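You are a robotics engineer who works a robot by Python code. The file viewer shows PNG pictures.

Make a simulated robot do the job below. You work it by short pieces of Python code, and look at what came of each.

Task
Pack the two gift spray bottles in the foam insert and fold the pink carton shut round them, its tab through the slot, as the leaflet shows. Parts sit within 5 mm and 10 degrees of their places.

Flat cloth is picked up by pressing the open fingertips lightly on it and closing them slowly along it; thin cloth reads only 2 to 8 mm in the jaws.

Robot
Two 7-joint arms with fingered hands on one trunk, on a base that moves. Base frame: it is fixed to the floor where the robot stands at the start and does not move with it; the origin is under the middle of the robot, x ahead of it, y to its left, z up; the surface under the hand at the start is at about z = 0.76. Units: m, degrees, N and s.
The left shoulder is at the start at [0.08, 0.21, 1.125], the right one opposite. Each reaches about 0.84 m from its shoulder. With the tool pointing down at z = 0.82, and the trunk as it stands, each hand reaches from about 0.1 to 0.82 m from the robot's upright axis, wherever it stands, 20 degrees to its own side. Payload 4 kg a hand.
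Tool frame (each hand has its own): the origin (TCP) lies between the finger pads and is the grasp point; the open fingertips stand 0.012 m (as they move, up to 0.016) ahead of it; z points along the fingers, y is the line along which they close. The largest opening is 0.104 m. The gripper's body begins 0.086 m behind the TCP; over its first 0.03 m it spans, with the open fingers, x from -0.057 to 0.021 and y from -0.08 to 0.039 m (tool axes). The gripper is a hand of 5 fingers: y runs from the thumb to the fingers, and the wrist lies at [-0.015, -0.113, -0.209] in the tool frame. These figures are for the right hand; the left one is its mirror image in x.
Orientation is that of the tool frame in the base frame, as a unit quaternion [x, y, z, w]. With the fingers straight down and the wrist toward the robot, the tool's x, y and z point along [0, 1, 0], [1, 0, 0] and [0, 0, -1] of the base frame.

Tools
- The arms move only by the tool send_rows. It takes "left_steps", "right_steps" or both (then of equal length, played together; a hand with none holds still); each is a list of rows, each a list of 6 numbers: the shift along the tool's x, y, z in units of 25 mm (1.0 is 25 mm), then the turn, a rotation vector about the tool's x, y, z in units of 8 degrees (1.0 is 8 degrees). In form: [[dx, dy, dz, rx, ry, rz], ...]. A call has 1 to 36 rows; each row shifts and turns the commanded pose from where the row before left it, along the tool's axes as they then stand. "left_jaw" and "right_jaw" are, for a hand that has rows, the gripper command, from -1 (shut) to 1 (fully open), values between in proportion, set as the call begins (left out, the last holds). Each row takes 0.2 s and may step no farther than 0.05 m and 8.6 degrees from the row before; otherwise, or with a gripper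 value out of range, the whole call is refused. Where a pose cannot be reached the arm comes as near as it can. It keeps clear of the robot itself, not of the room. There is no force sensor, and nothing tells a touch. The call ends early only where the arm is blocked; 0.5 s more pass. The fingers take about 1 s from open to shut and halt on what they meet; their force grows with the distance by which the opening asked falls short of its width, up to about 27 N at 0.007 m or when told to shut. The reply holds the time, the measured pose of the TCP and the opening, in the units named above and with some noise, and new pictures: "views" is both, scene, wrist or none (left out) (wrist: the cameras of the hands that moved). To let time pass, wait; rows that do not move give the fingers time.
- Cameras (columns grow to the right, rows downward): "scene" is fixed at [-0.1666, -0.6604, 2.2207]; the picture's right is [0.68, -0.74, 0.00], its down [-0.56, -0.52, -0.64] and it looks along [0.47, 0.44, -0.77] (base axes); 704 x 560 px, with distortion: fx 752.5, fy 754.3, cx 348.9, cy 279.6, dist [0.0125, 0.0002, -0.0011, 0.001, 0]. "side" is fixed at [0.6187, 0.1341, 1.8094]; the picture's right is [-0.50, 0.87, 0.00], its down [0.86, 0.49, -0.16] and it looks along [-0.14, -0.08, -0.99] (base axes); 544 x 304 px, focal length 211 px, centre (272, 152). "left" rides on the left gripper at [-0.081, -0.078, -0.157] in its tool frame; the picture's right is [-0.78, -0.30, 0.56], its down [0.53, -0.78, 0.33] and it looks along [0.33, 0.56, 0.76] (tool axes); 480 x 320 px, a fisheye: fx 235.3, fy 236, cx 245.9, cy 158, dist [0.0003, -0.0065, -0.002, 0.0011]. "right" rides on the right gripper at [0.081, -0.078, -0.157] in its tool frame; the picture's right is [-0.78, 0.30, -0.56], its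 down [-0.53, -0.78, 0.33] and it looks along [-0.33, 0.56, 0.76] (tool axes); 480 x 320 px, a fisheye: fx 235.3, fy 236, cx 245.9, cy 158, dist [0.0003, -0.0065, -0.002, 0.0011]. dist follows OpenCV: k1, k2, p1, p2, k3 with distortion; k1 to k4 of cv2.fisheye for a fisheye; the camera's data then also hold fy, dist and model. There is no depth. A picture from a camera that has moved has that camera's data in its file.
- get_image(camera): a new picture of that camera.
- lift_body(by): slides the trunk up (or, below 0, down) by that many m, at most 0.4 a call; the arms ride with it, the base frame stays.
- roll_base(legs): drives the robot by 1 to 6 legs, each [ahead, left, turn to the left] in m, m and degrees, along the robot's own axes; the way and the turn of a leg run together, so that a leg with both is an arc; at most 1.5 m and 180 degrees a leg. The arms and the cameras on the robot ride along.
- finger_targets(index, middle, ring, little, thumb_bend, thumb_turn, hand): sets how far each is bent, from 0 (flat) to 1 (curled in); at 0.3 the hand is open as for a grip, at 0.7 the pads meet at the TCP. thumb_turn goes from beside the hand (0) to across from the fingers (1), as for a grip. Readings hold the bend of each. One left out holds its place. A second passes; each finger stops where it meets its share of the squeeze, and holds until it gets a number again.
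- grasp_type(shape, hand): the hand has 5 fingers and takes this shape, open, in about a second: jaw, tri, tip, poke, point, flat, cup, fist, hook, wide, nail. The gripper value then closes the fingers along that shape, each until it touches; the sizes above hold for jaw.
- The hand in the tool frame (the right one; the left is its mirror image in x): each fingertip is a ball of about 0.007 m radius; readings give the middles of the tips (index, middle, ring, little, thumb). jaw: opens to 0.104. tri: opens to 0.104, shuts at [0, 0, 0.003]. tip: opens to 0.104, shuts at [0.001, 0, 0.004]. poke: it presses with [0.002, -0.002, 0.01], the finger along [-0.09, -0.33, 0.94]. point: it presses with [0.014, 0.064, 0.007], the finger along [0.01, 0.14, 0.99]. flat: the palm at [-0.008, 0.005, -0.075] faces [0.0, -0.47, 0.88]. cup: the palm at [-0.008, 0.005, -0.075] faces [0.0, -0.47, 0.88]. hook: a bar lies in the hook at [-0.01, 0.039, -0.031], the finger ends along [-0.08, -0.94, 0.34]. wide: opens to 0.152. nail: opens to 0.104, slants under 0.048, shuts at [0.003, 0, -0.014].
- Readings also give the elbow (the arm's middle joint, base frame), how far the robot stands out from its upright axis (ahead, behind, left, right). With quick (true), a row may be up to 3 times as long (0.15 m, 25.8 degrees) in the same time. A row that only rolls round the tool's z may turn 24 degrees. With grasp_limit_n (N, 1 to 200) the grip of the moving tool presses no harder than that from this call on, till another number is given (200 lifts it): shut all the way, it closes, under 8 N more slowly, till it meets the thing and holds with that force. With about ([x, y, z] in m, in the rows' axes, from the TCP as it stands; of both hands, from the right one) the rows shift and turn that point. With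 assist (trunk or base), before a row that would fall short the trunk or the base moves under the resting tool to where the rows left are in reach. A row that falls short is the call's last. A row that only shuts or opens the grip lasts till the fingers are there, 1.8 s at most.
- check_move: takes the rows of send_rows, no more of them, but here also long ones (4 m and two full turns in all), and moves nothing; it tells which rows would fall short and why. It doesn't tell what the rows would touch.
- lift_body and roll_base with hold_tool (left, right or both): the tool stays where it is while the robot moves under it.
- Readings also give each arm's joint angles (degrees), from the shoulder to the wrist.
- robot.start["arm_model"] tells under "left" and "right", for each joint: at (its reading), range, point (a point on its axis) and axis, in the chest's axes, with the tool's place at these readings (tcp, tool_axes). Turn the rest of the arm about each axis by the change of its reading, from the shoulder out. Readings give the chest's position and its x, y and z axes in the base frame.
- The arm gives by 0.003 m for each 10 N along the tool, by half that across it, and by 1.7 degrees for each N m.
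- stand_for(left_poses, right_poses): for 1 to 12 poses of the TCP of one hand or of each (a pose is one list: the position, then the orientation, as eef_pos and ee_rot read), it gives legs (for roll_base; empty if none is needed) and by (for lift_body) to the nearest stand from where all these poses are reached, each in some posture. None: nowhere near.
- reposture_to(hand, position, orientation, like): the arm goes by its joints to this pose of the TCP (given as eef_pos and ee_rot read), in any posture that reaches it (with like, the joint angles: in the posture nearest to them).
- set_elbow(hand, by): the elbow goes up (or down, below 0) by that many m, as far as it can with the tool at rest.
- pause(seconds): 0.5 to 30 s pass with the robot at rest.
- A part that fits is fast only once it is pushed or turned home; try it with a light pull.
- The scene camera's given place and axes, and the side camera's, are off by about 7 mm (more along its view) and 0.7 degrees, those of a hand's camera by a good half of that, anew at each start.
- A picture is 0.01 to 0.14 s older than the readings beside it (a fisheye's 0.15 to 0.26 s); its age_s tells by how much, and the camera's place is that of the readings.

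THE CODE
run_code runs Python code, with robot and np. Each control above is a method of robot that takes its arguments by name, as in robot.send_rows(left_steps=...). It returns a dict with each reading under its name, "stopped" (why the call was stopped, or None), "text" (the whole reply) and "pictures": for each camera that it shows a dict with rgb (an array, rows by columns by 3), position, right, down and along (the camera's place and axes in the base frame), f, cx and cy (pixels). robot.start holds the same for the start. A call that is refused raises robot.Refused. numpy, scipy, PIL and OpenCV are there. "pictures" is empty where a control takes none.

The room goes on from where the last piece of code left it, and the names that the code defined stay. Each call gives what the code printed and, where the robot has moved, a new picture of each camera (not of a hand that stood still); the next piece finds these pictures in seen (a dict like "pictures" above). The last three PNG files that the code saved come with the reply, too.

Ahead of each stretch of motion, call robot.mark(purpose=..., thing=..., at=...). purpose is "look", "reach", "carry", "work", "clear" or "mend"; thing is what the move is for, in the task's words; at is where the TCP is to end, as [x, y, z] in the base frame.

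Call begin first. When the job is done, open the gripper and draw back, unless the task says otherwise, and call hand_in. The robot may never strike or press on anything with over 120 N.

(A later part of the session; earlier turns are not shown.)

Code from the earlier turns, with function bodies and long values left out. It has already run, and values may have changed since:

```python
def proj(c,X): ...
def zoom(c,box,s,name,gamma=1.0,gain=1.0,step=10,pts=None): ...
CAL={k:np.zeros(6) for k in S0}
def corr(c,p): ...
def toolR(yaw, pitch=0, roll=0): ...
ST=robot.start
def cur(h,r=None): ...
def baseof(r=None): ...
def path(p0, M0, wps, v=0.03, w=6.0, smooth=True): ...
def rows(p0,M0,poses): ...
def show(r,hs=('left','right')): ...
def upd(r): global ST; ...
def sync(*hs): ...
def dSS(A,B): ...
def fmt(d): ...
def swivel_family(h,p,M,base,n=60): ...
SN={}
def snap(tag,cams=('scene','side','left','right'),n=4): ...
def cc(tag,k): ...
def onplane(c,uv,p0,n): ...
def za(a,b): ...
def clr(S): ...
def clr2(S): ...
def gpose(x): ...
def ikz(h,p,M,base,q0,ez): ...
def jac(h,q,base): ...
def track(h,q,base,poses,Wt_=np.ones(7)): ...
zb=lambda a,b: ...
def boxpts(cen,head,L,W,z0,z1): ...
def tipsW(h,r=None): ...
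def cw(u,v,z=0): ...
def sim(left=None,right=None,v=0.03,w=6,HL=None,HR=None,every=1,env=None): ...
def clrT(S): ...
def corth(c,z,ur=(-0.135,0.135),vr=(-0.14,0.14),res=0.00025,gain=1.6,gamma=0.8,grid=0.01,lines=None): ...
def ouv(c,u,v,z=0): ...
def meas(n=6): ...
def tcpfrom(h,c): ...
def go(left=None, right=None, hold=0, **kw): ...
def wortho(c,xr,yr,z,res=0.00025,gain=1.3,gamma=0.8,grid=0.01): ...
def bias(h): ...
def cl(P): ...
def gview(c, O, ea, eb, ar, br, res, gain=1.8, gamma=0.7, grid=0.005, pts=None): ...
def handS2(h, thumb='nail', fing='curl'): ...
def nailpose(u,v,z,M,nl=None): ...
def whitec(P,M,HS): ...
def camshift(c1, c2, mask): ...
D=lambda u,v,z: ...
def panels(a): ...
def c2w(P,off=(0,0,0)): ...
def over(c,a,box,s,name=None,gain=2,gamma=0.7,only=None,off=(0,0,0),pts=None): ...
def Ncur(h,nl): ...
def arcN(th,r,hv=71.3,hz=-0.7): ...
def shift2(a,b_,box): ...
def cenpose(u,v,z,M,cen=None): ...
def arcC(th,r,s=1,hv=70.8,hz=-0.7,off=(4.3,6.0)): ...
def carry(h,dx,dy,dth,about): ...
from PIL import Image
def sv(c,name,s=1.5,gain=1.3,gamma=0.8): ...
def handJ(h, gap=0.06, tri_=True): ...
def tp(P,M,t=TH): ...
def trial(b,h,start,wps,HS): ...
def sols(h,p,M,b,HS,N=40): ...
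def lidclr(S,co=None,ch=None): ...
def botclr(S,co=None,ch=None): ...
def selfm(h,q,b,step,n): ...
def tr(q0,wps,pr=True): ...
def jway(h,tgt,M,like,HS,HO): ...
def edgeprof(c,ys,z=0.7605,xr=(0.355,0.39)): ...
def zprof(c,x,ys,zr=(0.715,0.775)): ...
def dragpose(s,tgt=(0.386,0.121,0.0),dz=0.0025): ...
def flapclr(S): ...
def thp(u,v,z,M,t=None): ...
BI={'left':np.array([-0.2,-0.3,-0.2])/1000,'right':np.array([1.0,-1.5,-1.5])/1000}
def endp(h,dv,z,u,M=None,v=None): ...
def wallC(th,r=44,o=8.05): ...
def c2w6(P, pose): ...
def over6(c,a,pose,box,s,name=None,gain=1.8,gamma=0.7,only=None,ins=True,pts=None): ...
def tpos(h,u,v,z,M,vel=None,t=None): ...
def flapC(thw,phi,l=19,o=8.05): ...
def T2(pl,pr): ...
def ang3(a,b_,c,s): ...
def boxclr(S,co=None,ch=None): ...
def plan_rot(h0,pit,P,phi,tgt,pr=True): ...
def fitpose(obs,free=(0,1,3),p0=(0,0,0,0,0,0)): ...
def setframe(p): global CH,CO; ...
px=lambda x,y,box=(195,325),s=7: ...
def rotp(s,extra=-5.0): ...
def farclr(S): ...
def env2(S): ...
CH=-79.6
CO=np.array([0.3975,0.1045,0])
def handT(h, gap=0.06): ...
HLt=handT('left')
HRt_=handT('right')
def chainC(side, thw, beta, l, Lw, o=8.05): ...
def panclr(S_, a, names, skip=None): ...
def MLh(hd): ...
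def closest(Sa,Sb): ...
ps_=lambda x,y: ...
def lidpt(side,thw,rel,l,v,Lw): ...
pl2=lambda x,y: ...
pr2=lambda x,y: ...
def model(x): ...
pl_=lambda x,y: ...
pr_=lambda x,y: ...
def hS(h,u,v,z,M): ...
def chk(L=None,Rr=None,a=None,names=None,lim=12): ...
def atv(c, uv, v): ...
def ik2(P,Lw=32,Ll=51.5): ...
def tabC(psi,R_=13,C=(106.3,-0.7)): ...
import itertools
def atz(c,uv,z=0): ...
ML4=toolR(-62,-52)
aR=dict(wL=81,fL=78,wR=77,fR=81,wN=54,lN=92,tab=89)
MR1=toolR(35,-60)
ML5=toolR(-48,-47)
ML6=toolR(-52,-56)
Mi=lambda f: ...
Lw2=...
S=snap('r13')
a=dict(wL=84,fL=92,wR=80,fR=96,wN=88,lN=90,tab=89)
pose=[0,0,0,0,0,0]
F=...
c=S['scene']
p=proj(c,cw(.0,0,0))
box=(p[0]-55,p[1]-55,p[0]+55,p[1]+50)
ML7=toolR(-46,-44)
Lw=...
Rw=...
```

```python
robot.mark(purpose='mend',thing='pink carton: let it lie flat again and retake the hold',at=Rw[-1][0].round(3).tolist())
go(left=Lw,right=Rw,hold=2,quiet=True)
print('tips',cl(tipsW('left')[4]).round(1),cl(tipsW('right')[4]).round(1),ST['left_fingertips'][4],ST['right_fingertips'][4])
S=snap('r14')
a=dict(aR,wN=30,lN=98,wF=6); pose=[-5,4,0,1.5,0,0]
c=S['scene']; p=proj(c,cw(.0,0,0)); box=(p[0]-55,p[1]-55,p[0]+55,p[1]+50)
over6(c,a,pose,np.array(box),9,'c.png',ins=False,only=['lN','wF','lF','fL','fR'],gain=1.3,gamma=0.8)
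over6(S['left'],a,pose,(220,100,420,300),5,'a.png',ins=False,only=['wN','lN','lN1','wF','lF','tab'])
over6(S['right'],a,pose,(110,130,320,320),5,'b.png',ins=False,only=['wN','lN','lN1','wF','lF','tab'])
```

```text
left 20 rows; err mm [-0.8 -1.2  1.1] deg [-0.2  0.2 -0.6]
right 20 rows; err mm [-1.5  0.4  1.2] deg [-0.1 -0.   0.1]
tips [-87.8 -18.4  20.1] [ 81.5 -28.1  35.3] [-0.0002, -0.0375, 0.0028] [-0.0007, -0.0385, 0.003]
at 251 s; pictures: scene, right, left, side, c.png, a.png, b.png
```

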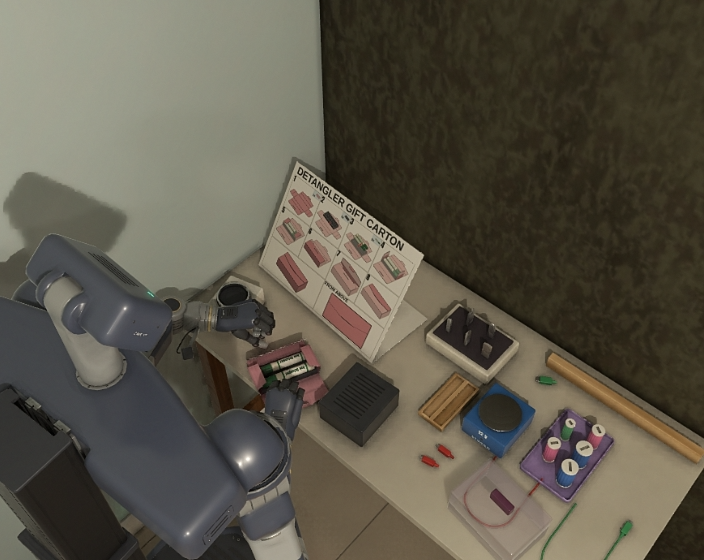

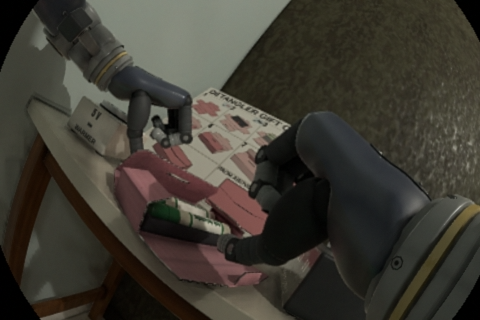

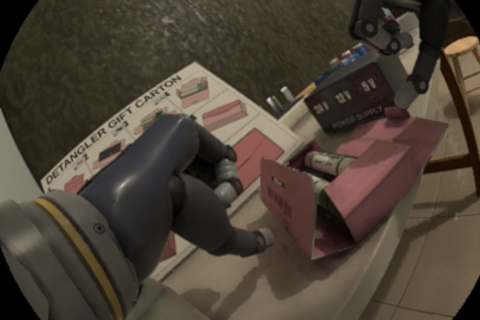

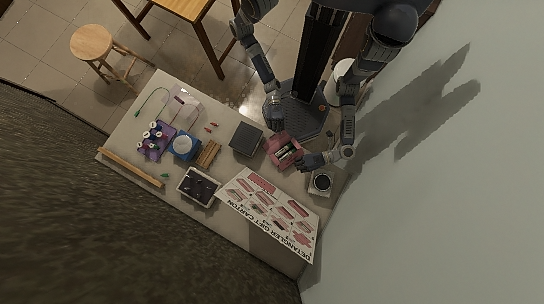

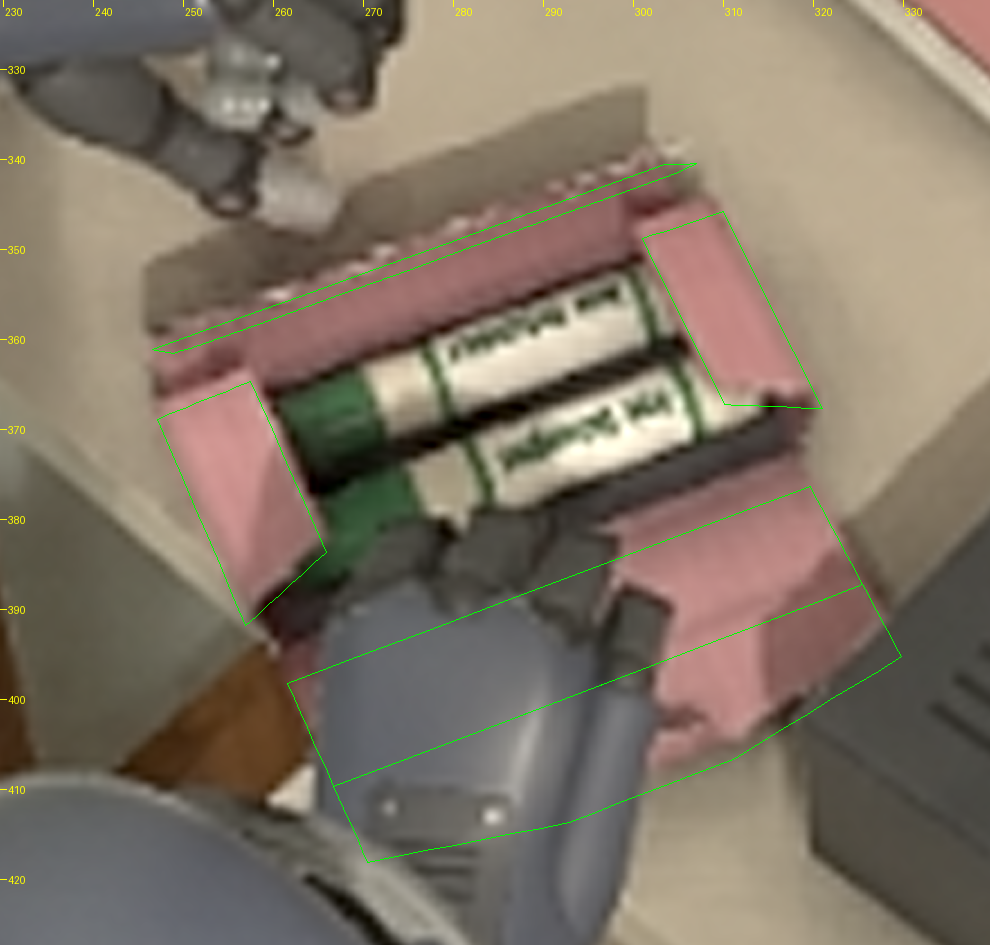

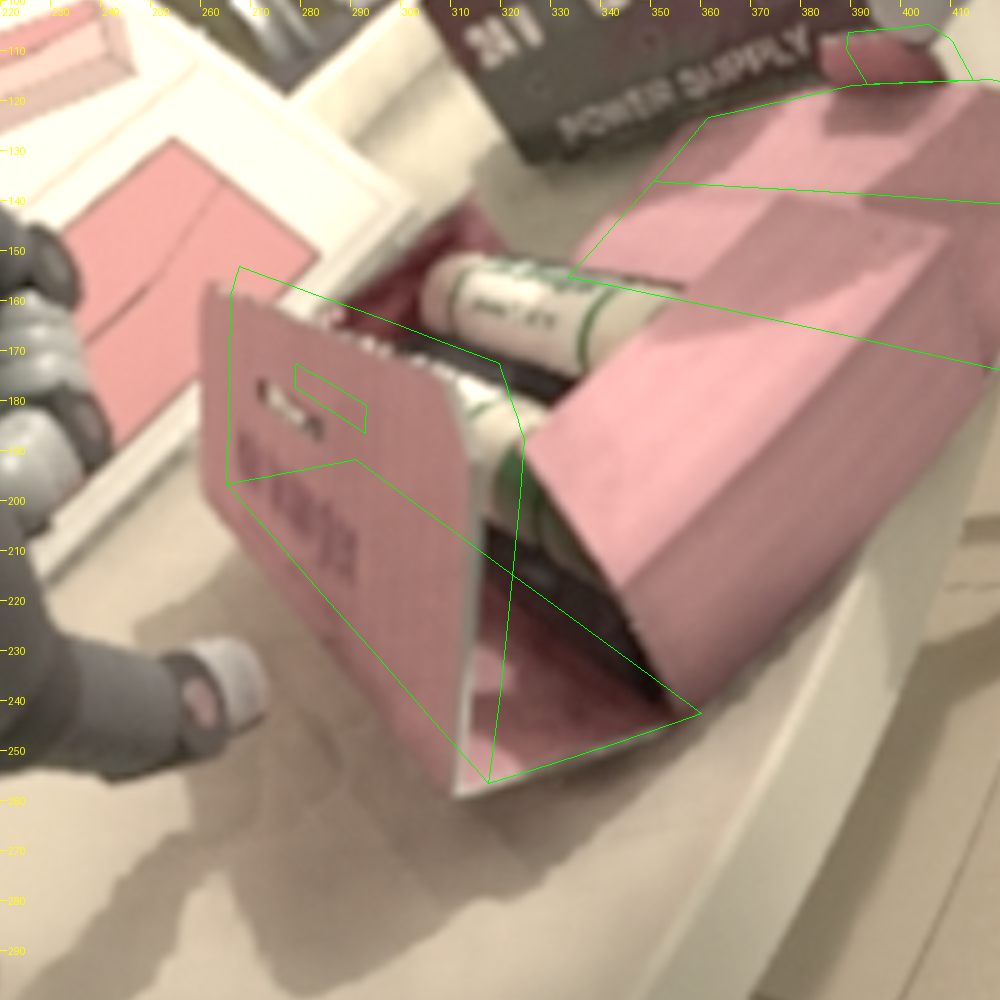

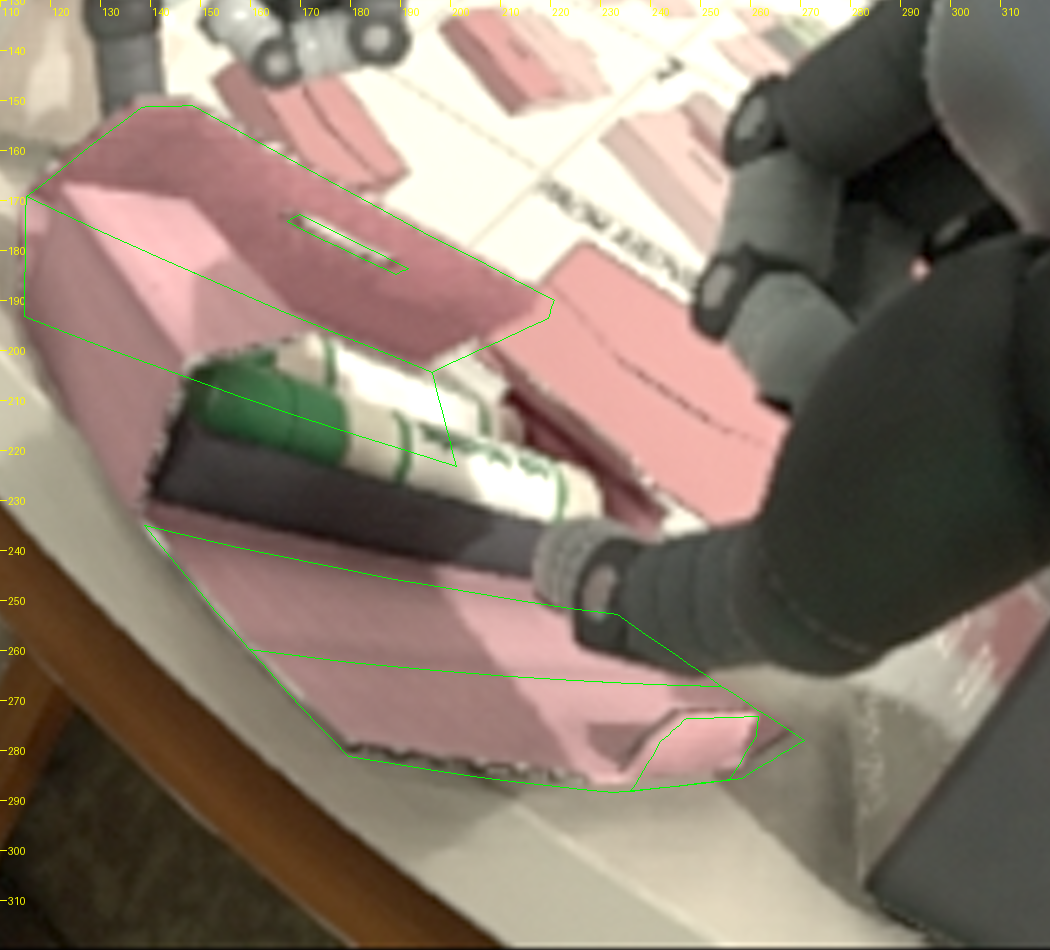

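```python
pz=fitpose([(S['scene'],[33.3,-77.5,28.8],(256.8,391)),(S['scene'],[-33.3,-77.5,28.8],(247,368.3)),(S['scene'],[35.2,71.2,0],(319,375.8)),(S['scene'],[-33.3,76,29],(308.5,344.5)),(S['scene'],[33.3,76,29],(320.5,366.5))],p0=(-6,4,0,1.5,0,0))
setframe(pz)
F=dict(hingeN=((311,259),(115.5,169)),baseN=((354.5,243),(115,193)),ewN=((344.5,217),(122,167)),ewF=((410,146),(147,202)),c44=((315,192),(136,149.5)),c51=((311,179),(147,149.5)),slotm=((285,186),(168,173)),slotp=((271,177),(190,184)),lidF=((449,122),(179,279)),tabR=((409,117),(234,286)),tabtipR=((401,108.5),(244,272.5)),tabtipL=((384.5,108),(261,272)))
for k,(a_,b_) in F.items(): print(k,T2(a_,b_))
print('tips',cl(tipsW('left')[4]).round(1),cl(tipsW('right')[4]).round(1))
print('left ball px',proj(S['left'],tipsW('left')[4]),'right ball in left',proj(S['left'],tipsW('right')[4]))
```

```text
fit [-7.5  2.8  0.   2.1  0.   0. ] res [ 0.1  0.1 -0.2 -0.   0.1 -0.7  0.4  0.5 -0.3  0.2]
CO [0.4376 0.1013 0.    ] CH -113.02
hingeN (array([-65.3, -67.3,  15. ]), array([0.4, 0.5]), array([ 0.3, -0.1]))
baseN (array([-36.3, -67.8,  -0.6]), array([1. , 1.3]), array([ 0.9, -0.4]))
ewN (array([-35.2, -76. ,  28.6]), array([1. , 1.3]), array([ 0.9, -0.4]))
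ewF (array([ 32. , -75.4,  28.6]), array([1.2, 1.4]), array([ 1.3, -0.8]))
c44 (array([-40.1, -69.6,  50.7]), array([1.3, 1.8]), array([ 1. , -0.7]))
c51 (array([-35.8, -61.3,  55.9]), array([0.1, 0.2]), array([ 0.1, -0.1]))
slotm (array([-44.7, -14.3,  43.4]), array([0.8, 1.3]), array([ 0.8, -0.6]))
slotp (array([-45.1,  26.1,  43.3]), array([0.8, 1.2]), array([ 0.8, -0.7]))
lidF (array([ 94.7, -69.9,   6.6]), array([0.8, 0.9]), array([ 1.3, -0.8]))
tabR (array([103.6, -13.3,   6.7]), array([1. , 1.3]), array([ 1.6, -1.2]))
tabtipR (array([101.7,  -9. ,  19.3]), array([0.5, 0.7]), array([ 0.8, -0.6]))
tabtipL (array([103.6,  18.3,  20.9]), array([0.5, 0.7]), array([ 0.7, -0.7]))
tips [-81.1 -18.2  20.1] [ 87.8 -34.1  35.3]
left ball px [267.92680577 238.3562063 ] right ball in left [405.53831029 100.76478729]
at 251 s; pictures: none, as the robot has not moved
```

```python
BI['left']=np.array([-0.001,-0.001,0.0015]); BI['right']=np.array([-0.001,0.0005,0.001])
Rw=[tpos('right',56,-26,26,MR1,0.012),tpos('right',48,-23,11,MR1,0.008),tpos('right',48,-23,-1,MR1,0.005)]
Mi=lambda f: toolR(-46-6*f,-44-12*f)
Lw=[tpos('left',-79,-21,16,ML7,0.001),tpos('left',-76,-21,15,ML7,0.001),tpos('left',-69,-21,15,ML7,0.003),tpos('left',-64.5,-21,20,Mi(.1),0.003),tpos('left',-59.5,-21,25.3,Mi(.3),0.004)]
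sim(Lw,Rw,HL=HLt,HR=HRt_)
robot.mark(purpose='work',thing='near wall and slot lid of the pink carton: fold shut',at=tpos('left',-37,-21,34.5,ML6)[0].round(3).tolist())
go(left=Lw,right=Rw,hold=1,quiet=True)
print('tips',cl(tipsW('left')[4]).round(1),cl(tipsW('right')[4]).round(1),ST['left_fingertips'][4],ST['right_fingertips'][4])
S=snap('r15')
a=dict(aR,wN=52,lN=99); pose=[0,0,0,0,0,0]
over6(S['left'],a,pose,(220,110,420,300),5,'a.png',ins=False,only=['wN','lN','lN1','wF','lF','tab'])
over6(S['right'],a,pose,(100,110,320,310),4.6,'b.png',ins=False,only=['wN','lN','lN1','wF','lF','tab'])
```

```text
left q [ 14.   1.   6.  80.  87. -72. -98.] err 0.0 elbow [0.044 0.203 0.902] {'wy': 0.058, 'white': 0.011, 'table': 0.007}
right q [-73. -16.  21.  78.  40.  39. -30.] err 0.0 elbow [ 0.071 -0.303  0.918] {'power': 0.031, 'table': -0.009}
18 rows; between arms 0.07 at end 0.07
left 19 rows; err mm [-0.1 -0.5  4.2] deg [ 0.2  0.  -0.3]
right 19 rows; err mm [-0.9 -0.9  3.6] deg [0.  0.  0.2]
tips [-63.2 -20.1  26.9] [ 46.9 -20.5   6.8] [0.0016, -0.0395, 0.0032] [-0.0003, -0.032, 0.0031]
at 255 s; pictures: scene, right, left, side, a.png, b.png
```

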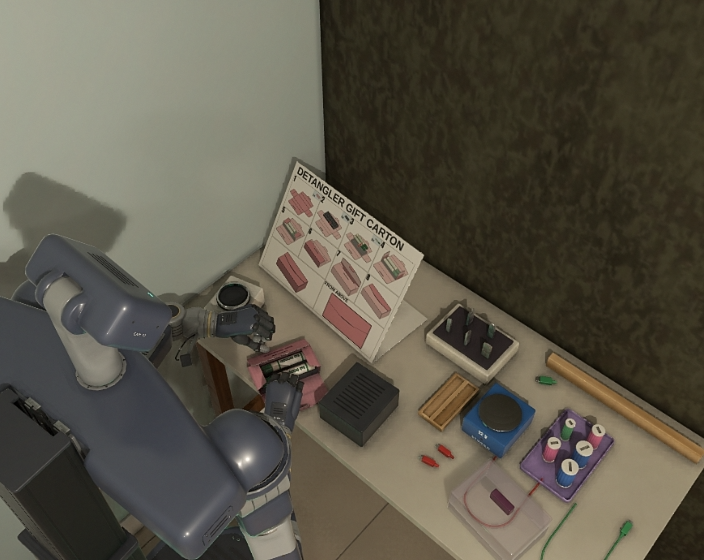

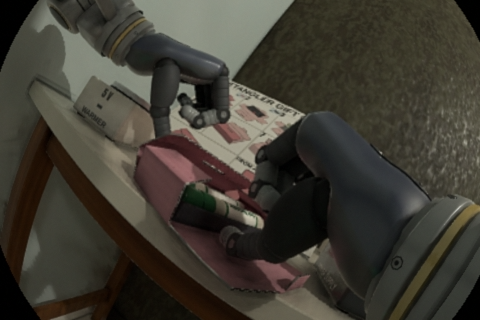

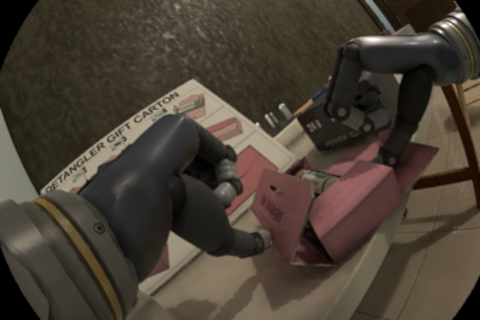

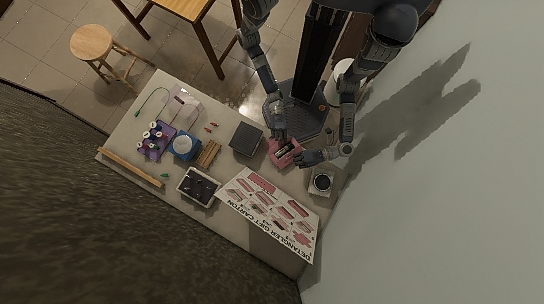

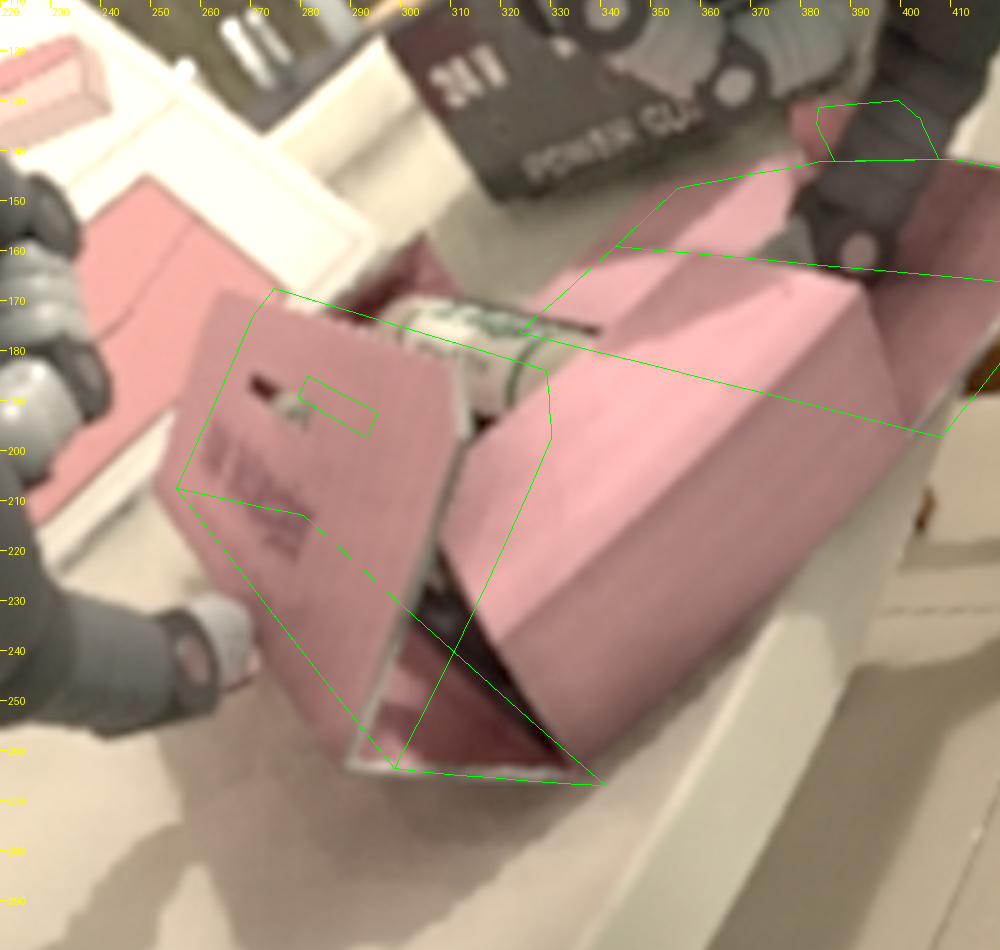

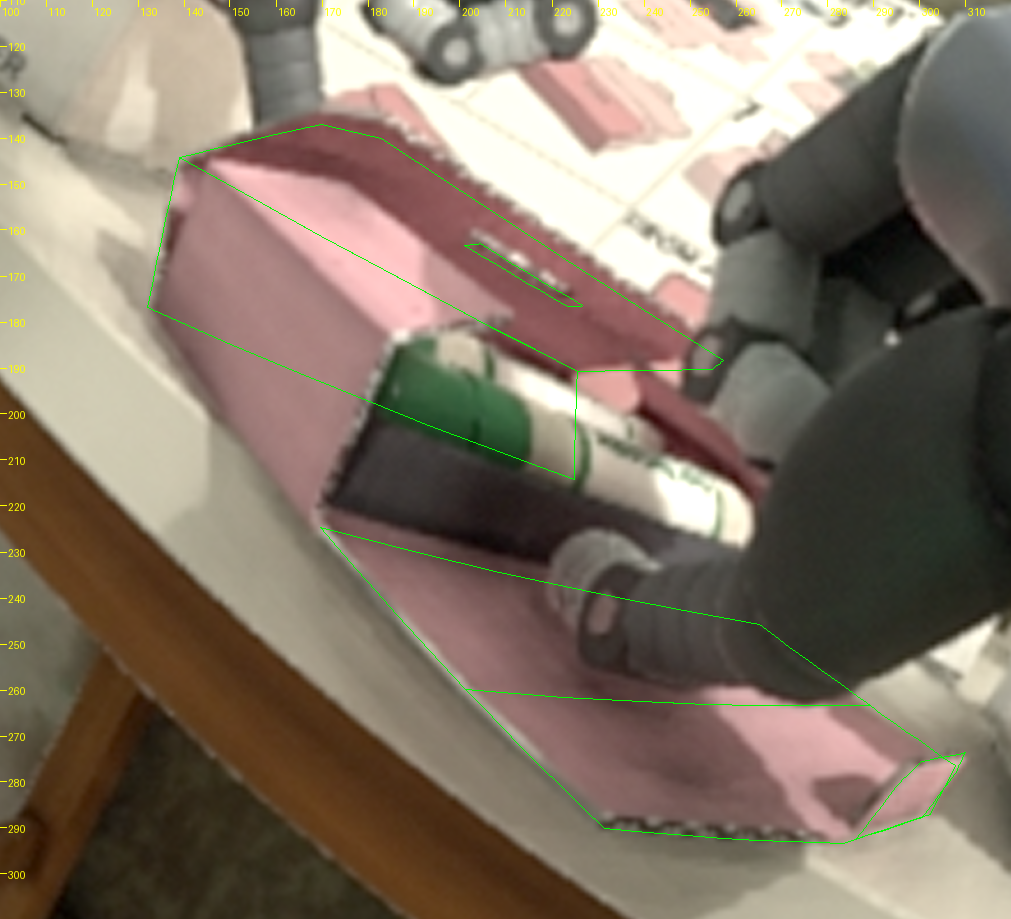

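```python
Lw=[tpos('left',-52.5,-21,28.5,Mi(.55),0.004),tpos('left',-43.5,-21,32,Mi(.8),0.004),tpos('left',-35.5,-21,33,ML6,0.003)]
go(left=Lw,hold=2,quiet=True)
print('tips',cl(tipsW('left')[4]).round(1),cl(tipsW('right')[4]).round(1),ST['left_fingertips'][4],ST['right_fingertips'][4])
S=snap('r16')
a=dict(aR,wN=88,lN=92); pose=[0,0,0,0,0,0]
over6(S['left'],a,pose,(220,130,420,320),5,'a.png',ins=False,only=['wN','lN','lN1','wF','lF','tab'])
over6(S['right'],a,pose,(100,110,320,310),4.6,'b.png',ins=False,only=['wN','lN','lN1','wF','lF','tab'])
```

```text
left 11 rows; err mm [1.1 2.1 3.8] deg [ 0.3  0.1 -0.2]
tips [-44.4 -17.3  34. ] [ 47.7 -20.1   6.1] [0.0049, -0.0391, 0.004] [-0.0009, -0.0329, 0.0028]
at 258 s; pictures: scene, left, side, a.png, b.png
```

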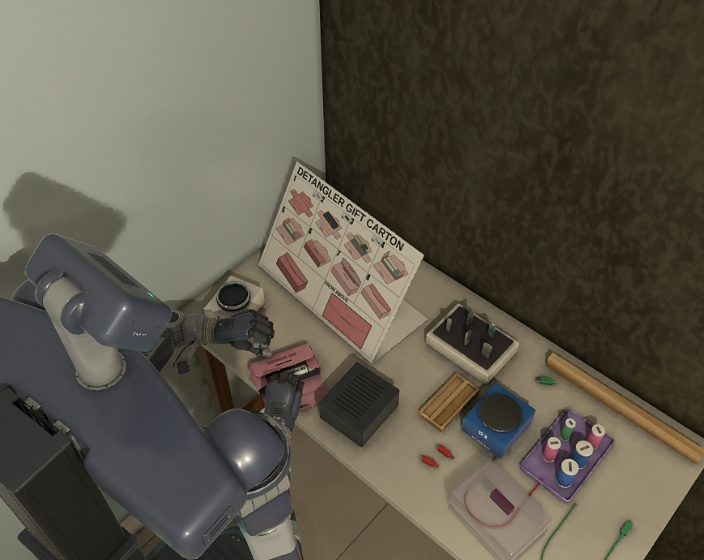

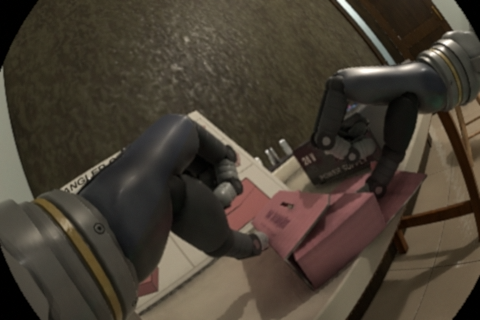

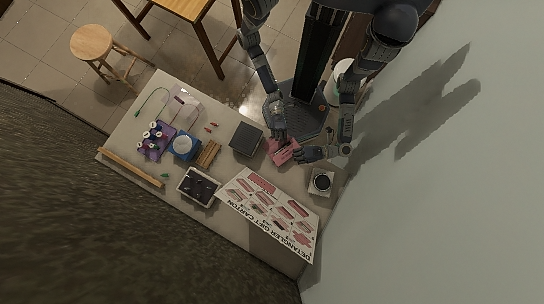

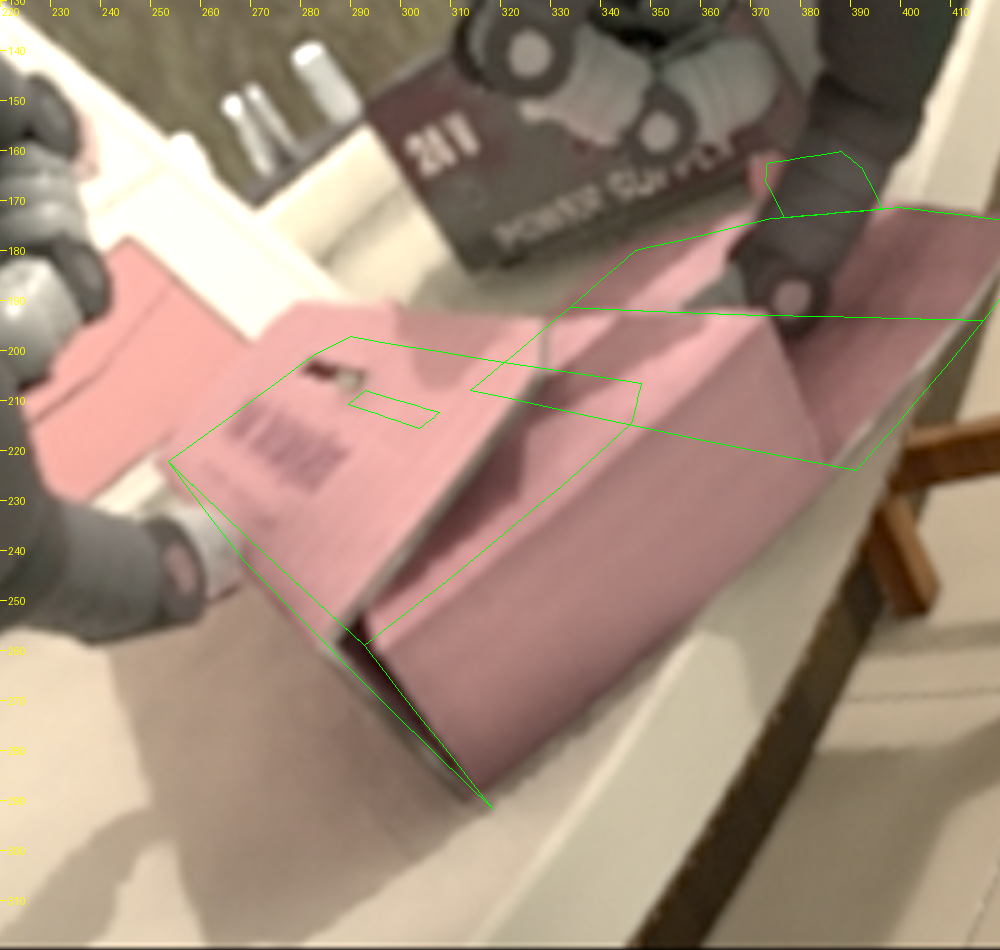

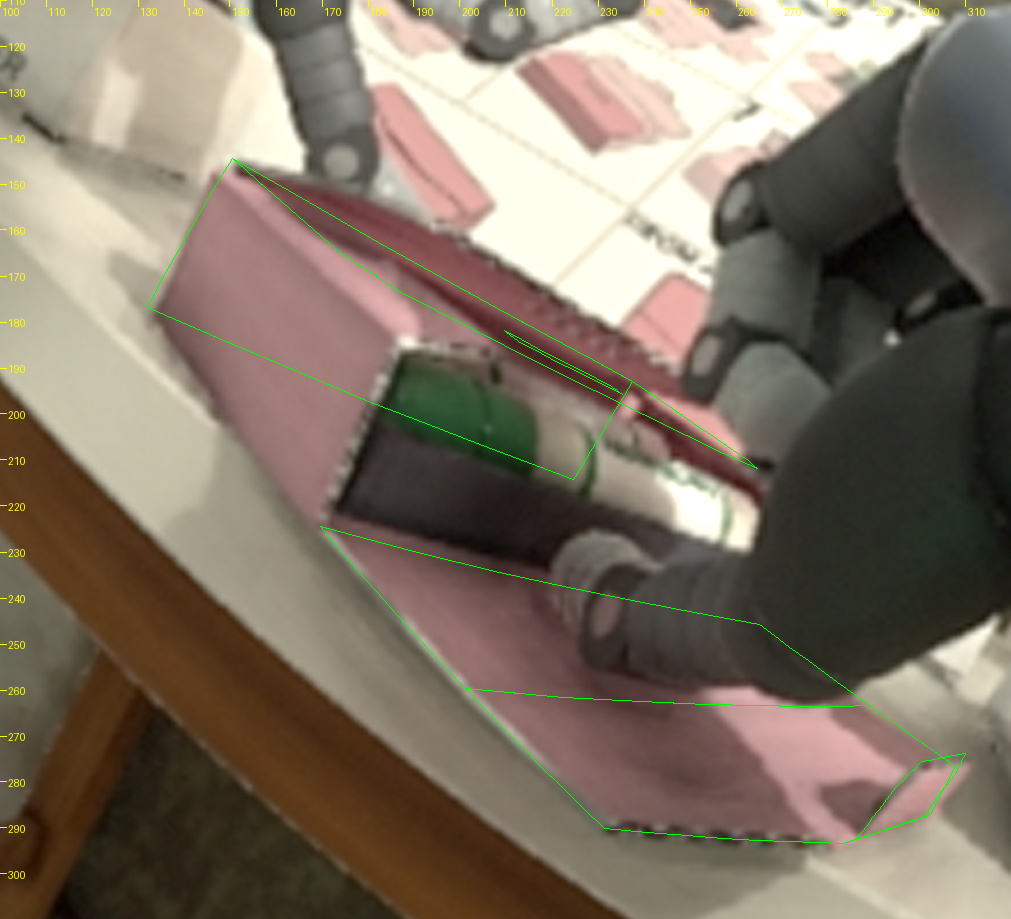

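```python
zoom(S['left'],(265,175,395,300),8,'a.png',gain=1.8,gamma=0.7)
zoom(S['right'],(125,130,275,240),7,'b.png',gain=2.2,gamma=0.7)
def ang(p,q): return round(float(np.degrees(np.arctan2(q[2]-p[2],q[0]-p[0]))),1)
for tag,h,b,c in[('r14',(311,259),(354.5,243),(315,192)),('r15',(289.5,263.5),(334,264),(313.5,196)),('r16',(285.5,259),(314.5,290),(329,204))]:
    c_=corr(SN[tag]['left'],CAL['left']); H_,B_,C_=[atv(c_,x,-68.5) for x in(h,b,c)]
    print(tag,H_,B_,C_,'wall',180-ang(B_,H_),'lid abs',180-ang(H_,C_),'L',np.linalg.norm(H_-B_).round(1),np.linalg.norm(C_-H_).round(1))
print('ewF',T2((373,192.5),(187.5,185.5)),'flap tip far',T2((343,193),(208,186)))
```

```text
r14 [-65.3 -68.5  16.5] [-36.6 -68.5   1.6] [-39.8 -68.5  51.5] wall 27.400000000000006 lid abs 126.1 L 32.3 43.3
r15 [-59.2 -68.5  27.1] [-37.4 -68.5   3.3] [-23.6 -68.5  52.6] wall 47.5 lid abs 144.4 L 32.3 43.8
r16 [-39.7 -68.5  33. ] [-36.4 -68.5   0.7] [  2.4 -68.5  43.9] wall 84.2 lid abs 165.5 L 32.5 43.5
ewF (array([ 32.8, -72.6,  28.5]), array([1.2, 1.9]), array([ 2. , -1.5])) flap tip far (array([ 24.6, -47.6,  33.2]), array([1.2, 2.2]), array([ 2. , -1.7]))
at 258 s; pictures: a.png, b.png
```

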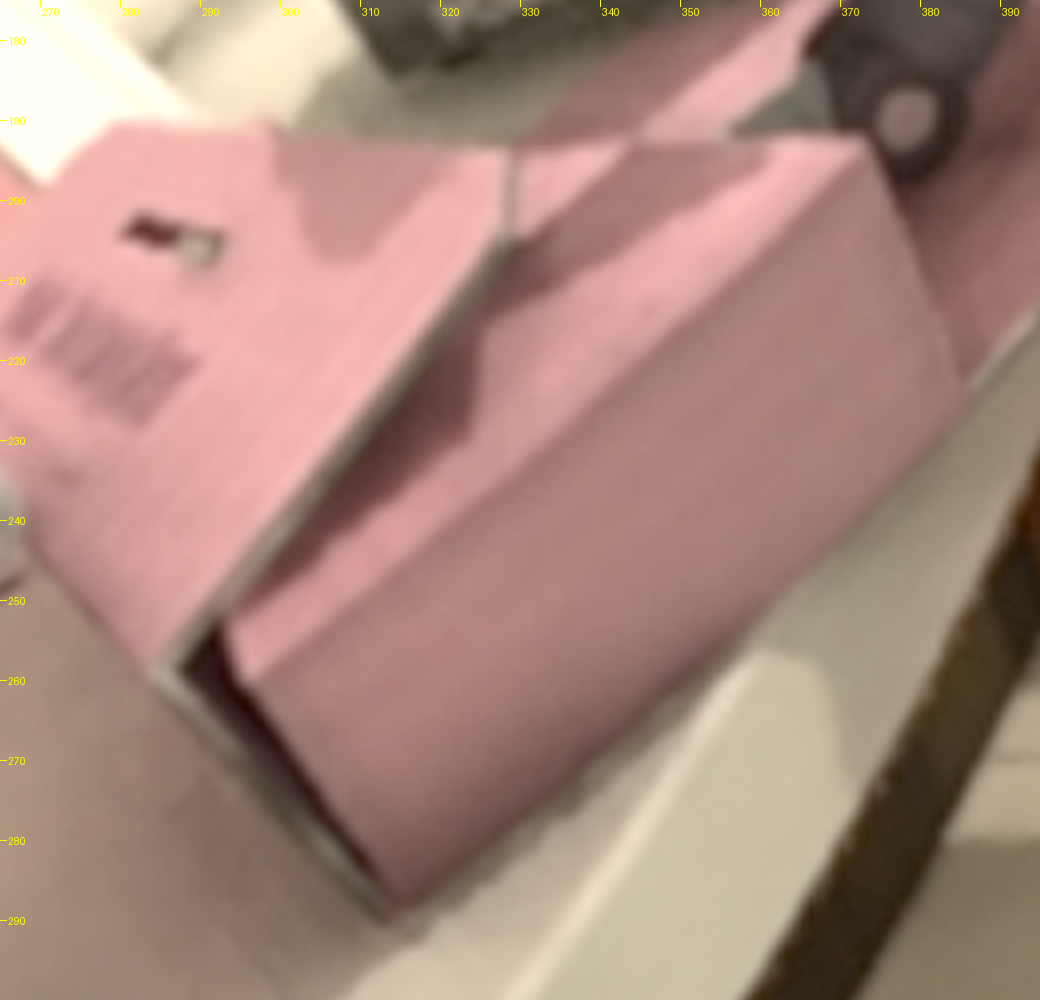

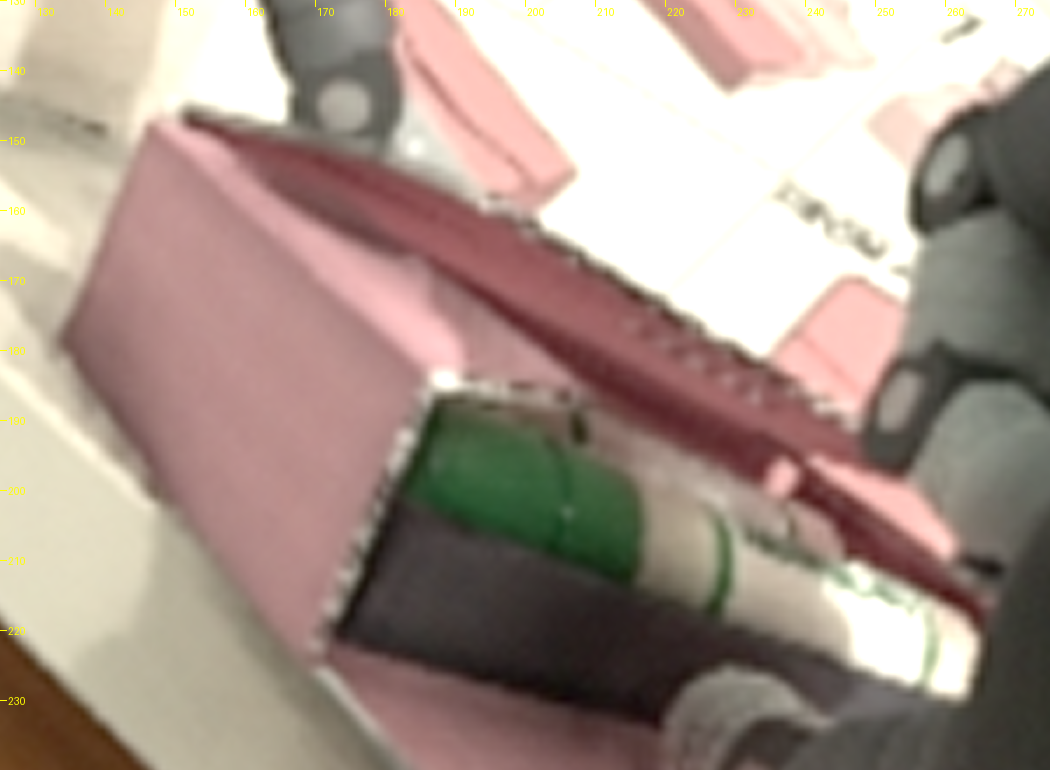

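```python
def S_of(tag): return {k:corr(SN[tag][k],CAL[k]) for k in('left','right','scene')}
Sk=S; COk,CHk=CO.copy(),CH
CO=np.array([0.414,0.0693,0]); CH=-115.45
S=S_of('r6'); print('r6 c44',T2((307.5,276),(142,137.5)),'c51',T2((302,258.5),(155,141)),'ewF',T2((371,213.5),(166,177)),'ewN',T2((312,301),(128,139.5)))
S=S_of('r5'); print('r5 c51',T2((303,260),(160,138)),'ewN',T2((311,310),(128,139)))
CO,CH=COk,CHk; S=Sk
S7=S_of('r7'); S12=S_of('r12')
I1=zoom(S7['scene'],(270,335,330,395),9,None,gain=1.3,gamma=0.8); I2=zoom(S12['scene'],(268,324,328,384),9,None,gain=1.3,gamma=0.8)
I=Image.new('RGB',(1080,540)); I.paste(I1,(0,0)); I.paste(I2,(540,0)); I.save('c.png')
zoom(S_of('r6')['right'],(105,115,225,215),8,'b.png',gain=1.8,gamma=0.7)
```

```text
r6 c44 (array([-21.7, -73.8,  36.7]), array([1.3, 1.8]), array([ 1.6, -0.5])) c51 (array([-15.3, -65.2,  40.7]), array([2. , 2.9]), array([ 2.6, -1. ])) ewF (array([ 37.1, -75.9,  28.7]), array([0.7, 0.8]), array([ 1.2, -0.5])) ewN (array([-30.6, -80.2,  28. ]), array([0.3, 0.3]), array([ 0.3, -0.1]))
r5 c51 (array([-10.9, -65.7,  44.5]), array([1.6, 2.4]), array([ 2.1, -0.8])) ewN (array([-29.8, -80.8,  28.4]), array([0.3, 0.4]), array([ 0.3, -0.1]))
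at 258 s; pictures: c.png, b.png
```

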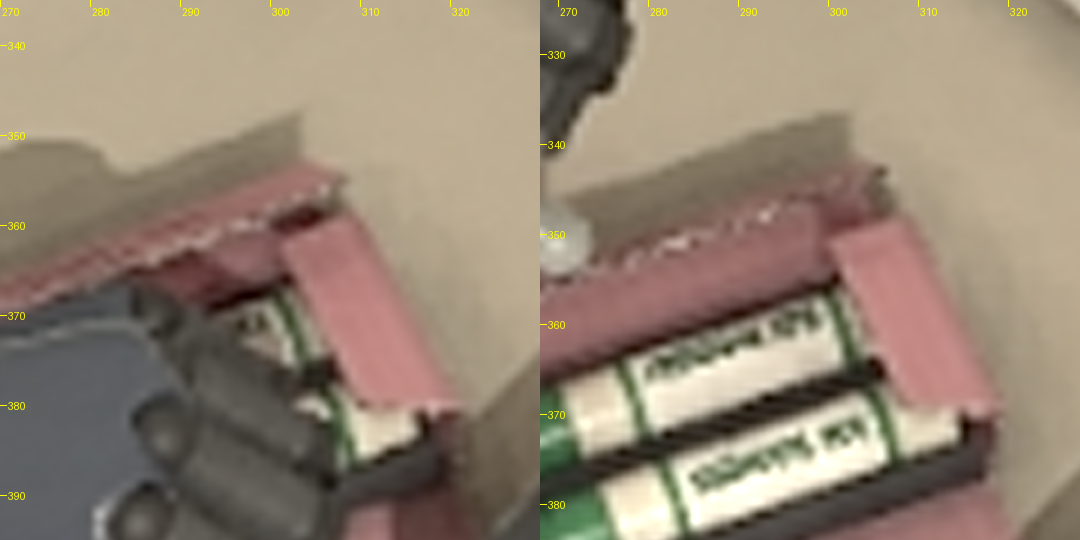

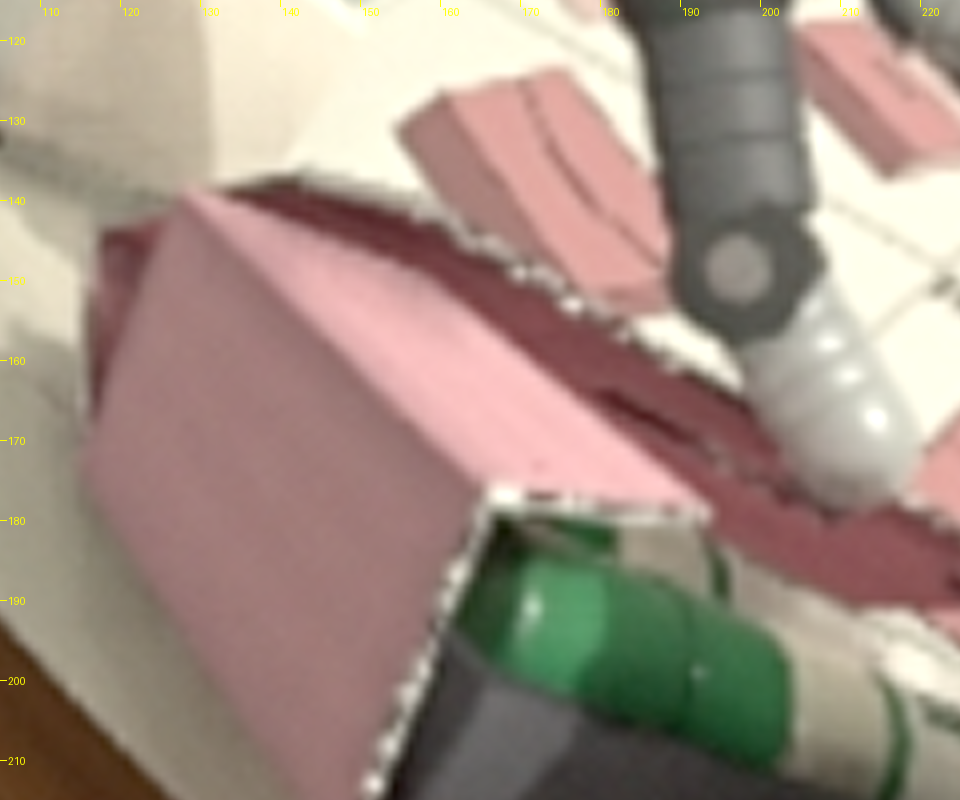

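```python
aC=dict(wL=87,fL=93,wR=86,fR=94,wN=90,lN=90,tab=90)
K=[((88,-52,-9),6,0),((79,-38,36),45,0),((43.3,-33,56),90,0),((33,-33,58.5),90,25),((21,-33,56.6),90,50),((6,-33,63),90,50),((27.5,-33,47.5),45,105),((66,-25,27),50,85),((43,-25,37),90,75),((14,-25,41),90,90)]
resL=[]
for rp,ry,rr in itertools.product([-85,-76,-68,-60],[25,40,55],[0]):
    M=toolR(ry,rp,rr); row=[]
    for (P,th,rel) in K:
        Sr=hS('right',*P,M); pc=panclr(Sr,dict(aC,wF=th,lF=rel),['wF','lF','tab','lN','wR','fR'],skip=[76,77,78,79,80]); e=clrT(Sr[:76])
        row.append(int(min(min(pc.values()),e['power']*1000,e['table']*1000)))
    print((ry,rp),row)
for ly,lp,lr,lv in itertools.product([-52,-40],[-56,-64],[-20,0,20],[-18,0]):
    Sl=hS('left',-15,lv,39.4,toolR(ly,lp,lr)); e=clrT(Sl); row=[]
    for (P,th,rel),rp in zip(K,[-76,-80,-80,-76,-70,-66,-62,-66,-68,-68]):
        row.append(int(dSS(Sl,hS('right',*P,toolR(45,rp)))*1000))
    pc=min(min(panclr(Sl,dict(aC,wF=90,lF=r_),['lF','tab']).values()) for r_ in(0,20,40,55,90))
    print((ly,lp,lr,lv),row,'lid',pc,'white',round(e['white']*1000),'own',panclr(Sl,aC,['lN','wN'],skip=[77,78,79,80]))
```

```text
(25, -85) [12, 14, 21, 18, 12, 7, 4, 18, 20, -4]
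(40, -85) [15, 18, 26, 23, 15, 10, 7, 17, 25, -1]
(55, -85) [15, 20, 25, 26, 17, 12, 8, 11, 13, 1]
(25, -76) [9, 12, 20, 20, 15, 11, 9, 21, 21, 0]
(40, -76) [12, 16, 25, 25, 19, 14, 11, 22, 26, 2]
(55, -76) [13, 18, 28, 28, 20, 16, 13, 9, 15, 4]
(25, -68) [6, 11, 20, 22, 18, 14, 12, 21, 22, 5]
(40, -68) [9, 15, 25, 26, 21, 17, 14, 26, 26, 6]
(55, -68) [11, 17, 28, 29, 23, 19, 16, 10, 17, 7]
(25, -60) [4, 10, 19, 22, 21, 16, 15, 22, 22, 9]
(40, -60) [7, 14, 24, 26, 24, 19, 17, 26, 26, 9]
(55, -60) [8, 15, 26, 29, 26, 21, 19, 14, 23, 10]
(-52, -56, -20, -18) [104, 82, 48, 39, 28, 20, 26, 64, 44, 15] lid 6.3 white 13 own {'wN': 7.5, 'lN': 6.9}
(-52, -56, -20, 0) [111, 87, 55, 47, 37, 28, 36, 71, 49, 24] lid 5.4 white 5 own {'wN': 7.5, 'lN': 6.9}
(-52, -56, 0, -18) [101, 82, 48, 39, 23, 8, 15, 53, 34, 7] lid 6.2 white 52 own {'wN': 10.5, 'lN': 7.6}
(-52, -56, 0, 0) [107, 87, 53, 44, 30, 14, 23, 60, 40, 15] lid 5.3 white 45 own {'wN': 10.5, 'lN': 7.6}
(-52, -56, 20, -18) [83, 74, 38, 24, 6, -8, -1, 41, 20, -6] lid 6.0 white 86 own {'wN': 14.4, 'lN': 6.9}
(-52, -56, 20, 0) [84, 74, 41, 26, 8, -3, 1, 45, 24, -3] lid 5.0 white 83 own {'wN': 14.4, 'lN': 6.9}
(-52, -64, -20, -18) [104, 82, 48, 39, 28, 19, 28, 67, 44, 15] lid 6.3 white 3 own {'wN': 4.7, 'lN': 4.2}
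(-52, -64, -20, 0) [111, 87, 55, 47, 38, 28, 35, 71, 49, 24] lid 5.5 white -5 own {'wN': 4.7, 'lN': 4.2}
(-52, -64, 0, -18) [102, 82, 48, 39, 24, 9, 17, 56, 35, 8] lid 6.2 white 45 own {'wN': 7.8, 'lN': 4.7}
(-52, -64, 0, 0) [108, 87, 54, 45, 31, 15, 23, 61, 42, 15] lid 5.3 white 38 own {'wN': 7.8, 'lN': 4.7}
(-52, -64, 20, -18) [86, 77, 41, 29, 11, -4, 3, 44, 24, -4] lid 6.1 white 79 own {'wN': 12.3, 'lN': 4.2}
(-52, -64, 20, 0) [85, 79, 42, 31, 12, -3, 6, 48, 27, -1] lid 5.1 white 76 own {'wN': 12.3, 'lN': 4.2}
(-40, -56, -20, -18) [104, 82, 48, 39, 28, 19, 29, 66, 44, 15] lid 6.3 white 31 own {'wN': 8.5, 'lN': 6.9}
(-40, -56, -20, 0) [111, 87, 55, 46, 36, 24, 38, 71, 49, 24] lid 5.4 white 23 own {'wN': 8.5, 'lN': 6.9}
(-40, -56, 0, -18) [99, 82, 47, 38, 21, 5, 15, 55, 36, 9] lid 6.1 white 67 own {'wN': 12.8, 'lN': 7.6}
(-40, -56, 0, 0) [100, 86, 50, 40, 25, 9, 20, 60, 40, 13] lid 5.2 white 64 own {'wN': 12.8, 'lN': 7.6}
(-40, -56, 20, -18) [73, 64, 32, 18, 0, -13, -3, 40, 18, -10] lid 6.0 white 96 own {'wN': 17.7, 'lN': 6.9}
(-40, -56, 20, 0) [74, 63, 31, 18, 2, -9, -1, 35, 17, -7] lid 2.7 white 97 own {'wN': 17.7, 'lN': 6.9}
(-40, -64, -20, -18) [104, 82, 48, 39, 28, 19, 28, 67, 44, 15] lid 6.3 white 26 own {'wN': 5.9, 'lN': 4.2}
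(-40, -64, -20, 0) [111, 87, 55, 47, 36, 25, 35, 71, 49, 24] lid 5.4 white 17 own {'wN': 5.9, 'lN': 4.2}
(-40, -64, 0, -18) [100, 82, 47, 38, 22, 7, 15, 56, 35, 8] lid 6.2 white 63 own {'wN': 10.4, 'lN': 4.7}
(-40, -64, 0, 0) [100, 86, 50, 40, 26, 10, 20, 60, 41, 13] lid 5.2 white 58 own {'wN': 10.4, 'lN': 4.7}
(-40, -64, 20, -18) [74, 69, 37, 23, 5, -9, 0, 43, 21, -6] lid 6.0 white 91 own {'wN': 15.9, 'lN': 4.2}
(-40, -64, 20, 0) [73, 67, 35, 23, 4, -10, -2, 40, 21, -6] lid 2.7 white 90 own {'wN': 15.9, 'lN': 4.2}
at 258 s; pictures: none, as the robot has not moved
```

```python
ML8=toolR(-46,-56,-10); BI['left']=np.array([-0.0005,0.0,0.003])
Lw=[tpos('left',-32,-21,36,ML6,0.003),tpos('left',-29,-20.5,37,ML6,0.002),tpos('left',-26,-20,35,toolR(-51,-56,-2),0.002),tpos('left',-20,-18,32,toolR(-49,-56,-6),0.003),tpos('left',-12,-16,29.5,ML8,0.003)]
robot.mark(purpose='work',thing='slot lid of the pink carton: press flat and hold',at=Lw[-1][0].round(3).tolist())
go(left=Lw,hold=2,quiet=True)
print('tips',cl(tipsW('left')[4]).round(1),cl(tipsW('right')[4]).round(1),ST['left_fingertips'][4],ST['right_fingertips'][4])
S=snap('r17')
a=dict(aC); pose=[0,0,0,0,0,0]
over6(S['left'],a,pose,(220,130,420,320),5,'a.png',ins=False,only=['wN','lN','lN1','wF','lF','tab'])
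over6(S['right'],a,pose,(100,110,320,310),4.6,'b.png',ins=False,only=['wN','lN','lN1','wF','lF','tab'])
```

```text
left 14 rows; err mm [1.  4.4 6.3] deg [ 1.  -0.5 -0.2]
tips [-27.2  -9.6  33.6] [ 49.4 -20.3   8.7] [0.0109, -0.0363, 0.0025] [-0.0031, -0.0325, 0.0018]
at 261 s; pictures: scene, left, side, a.png, b.png
```

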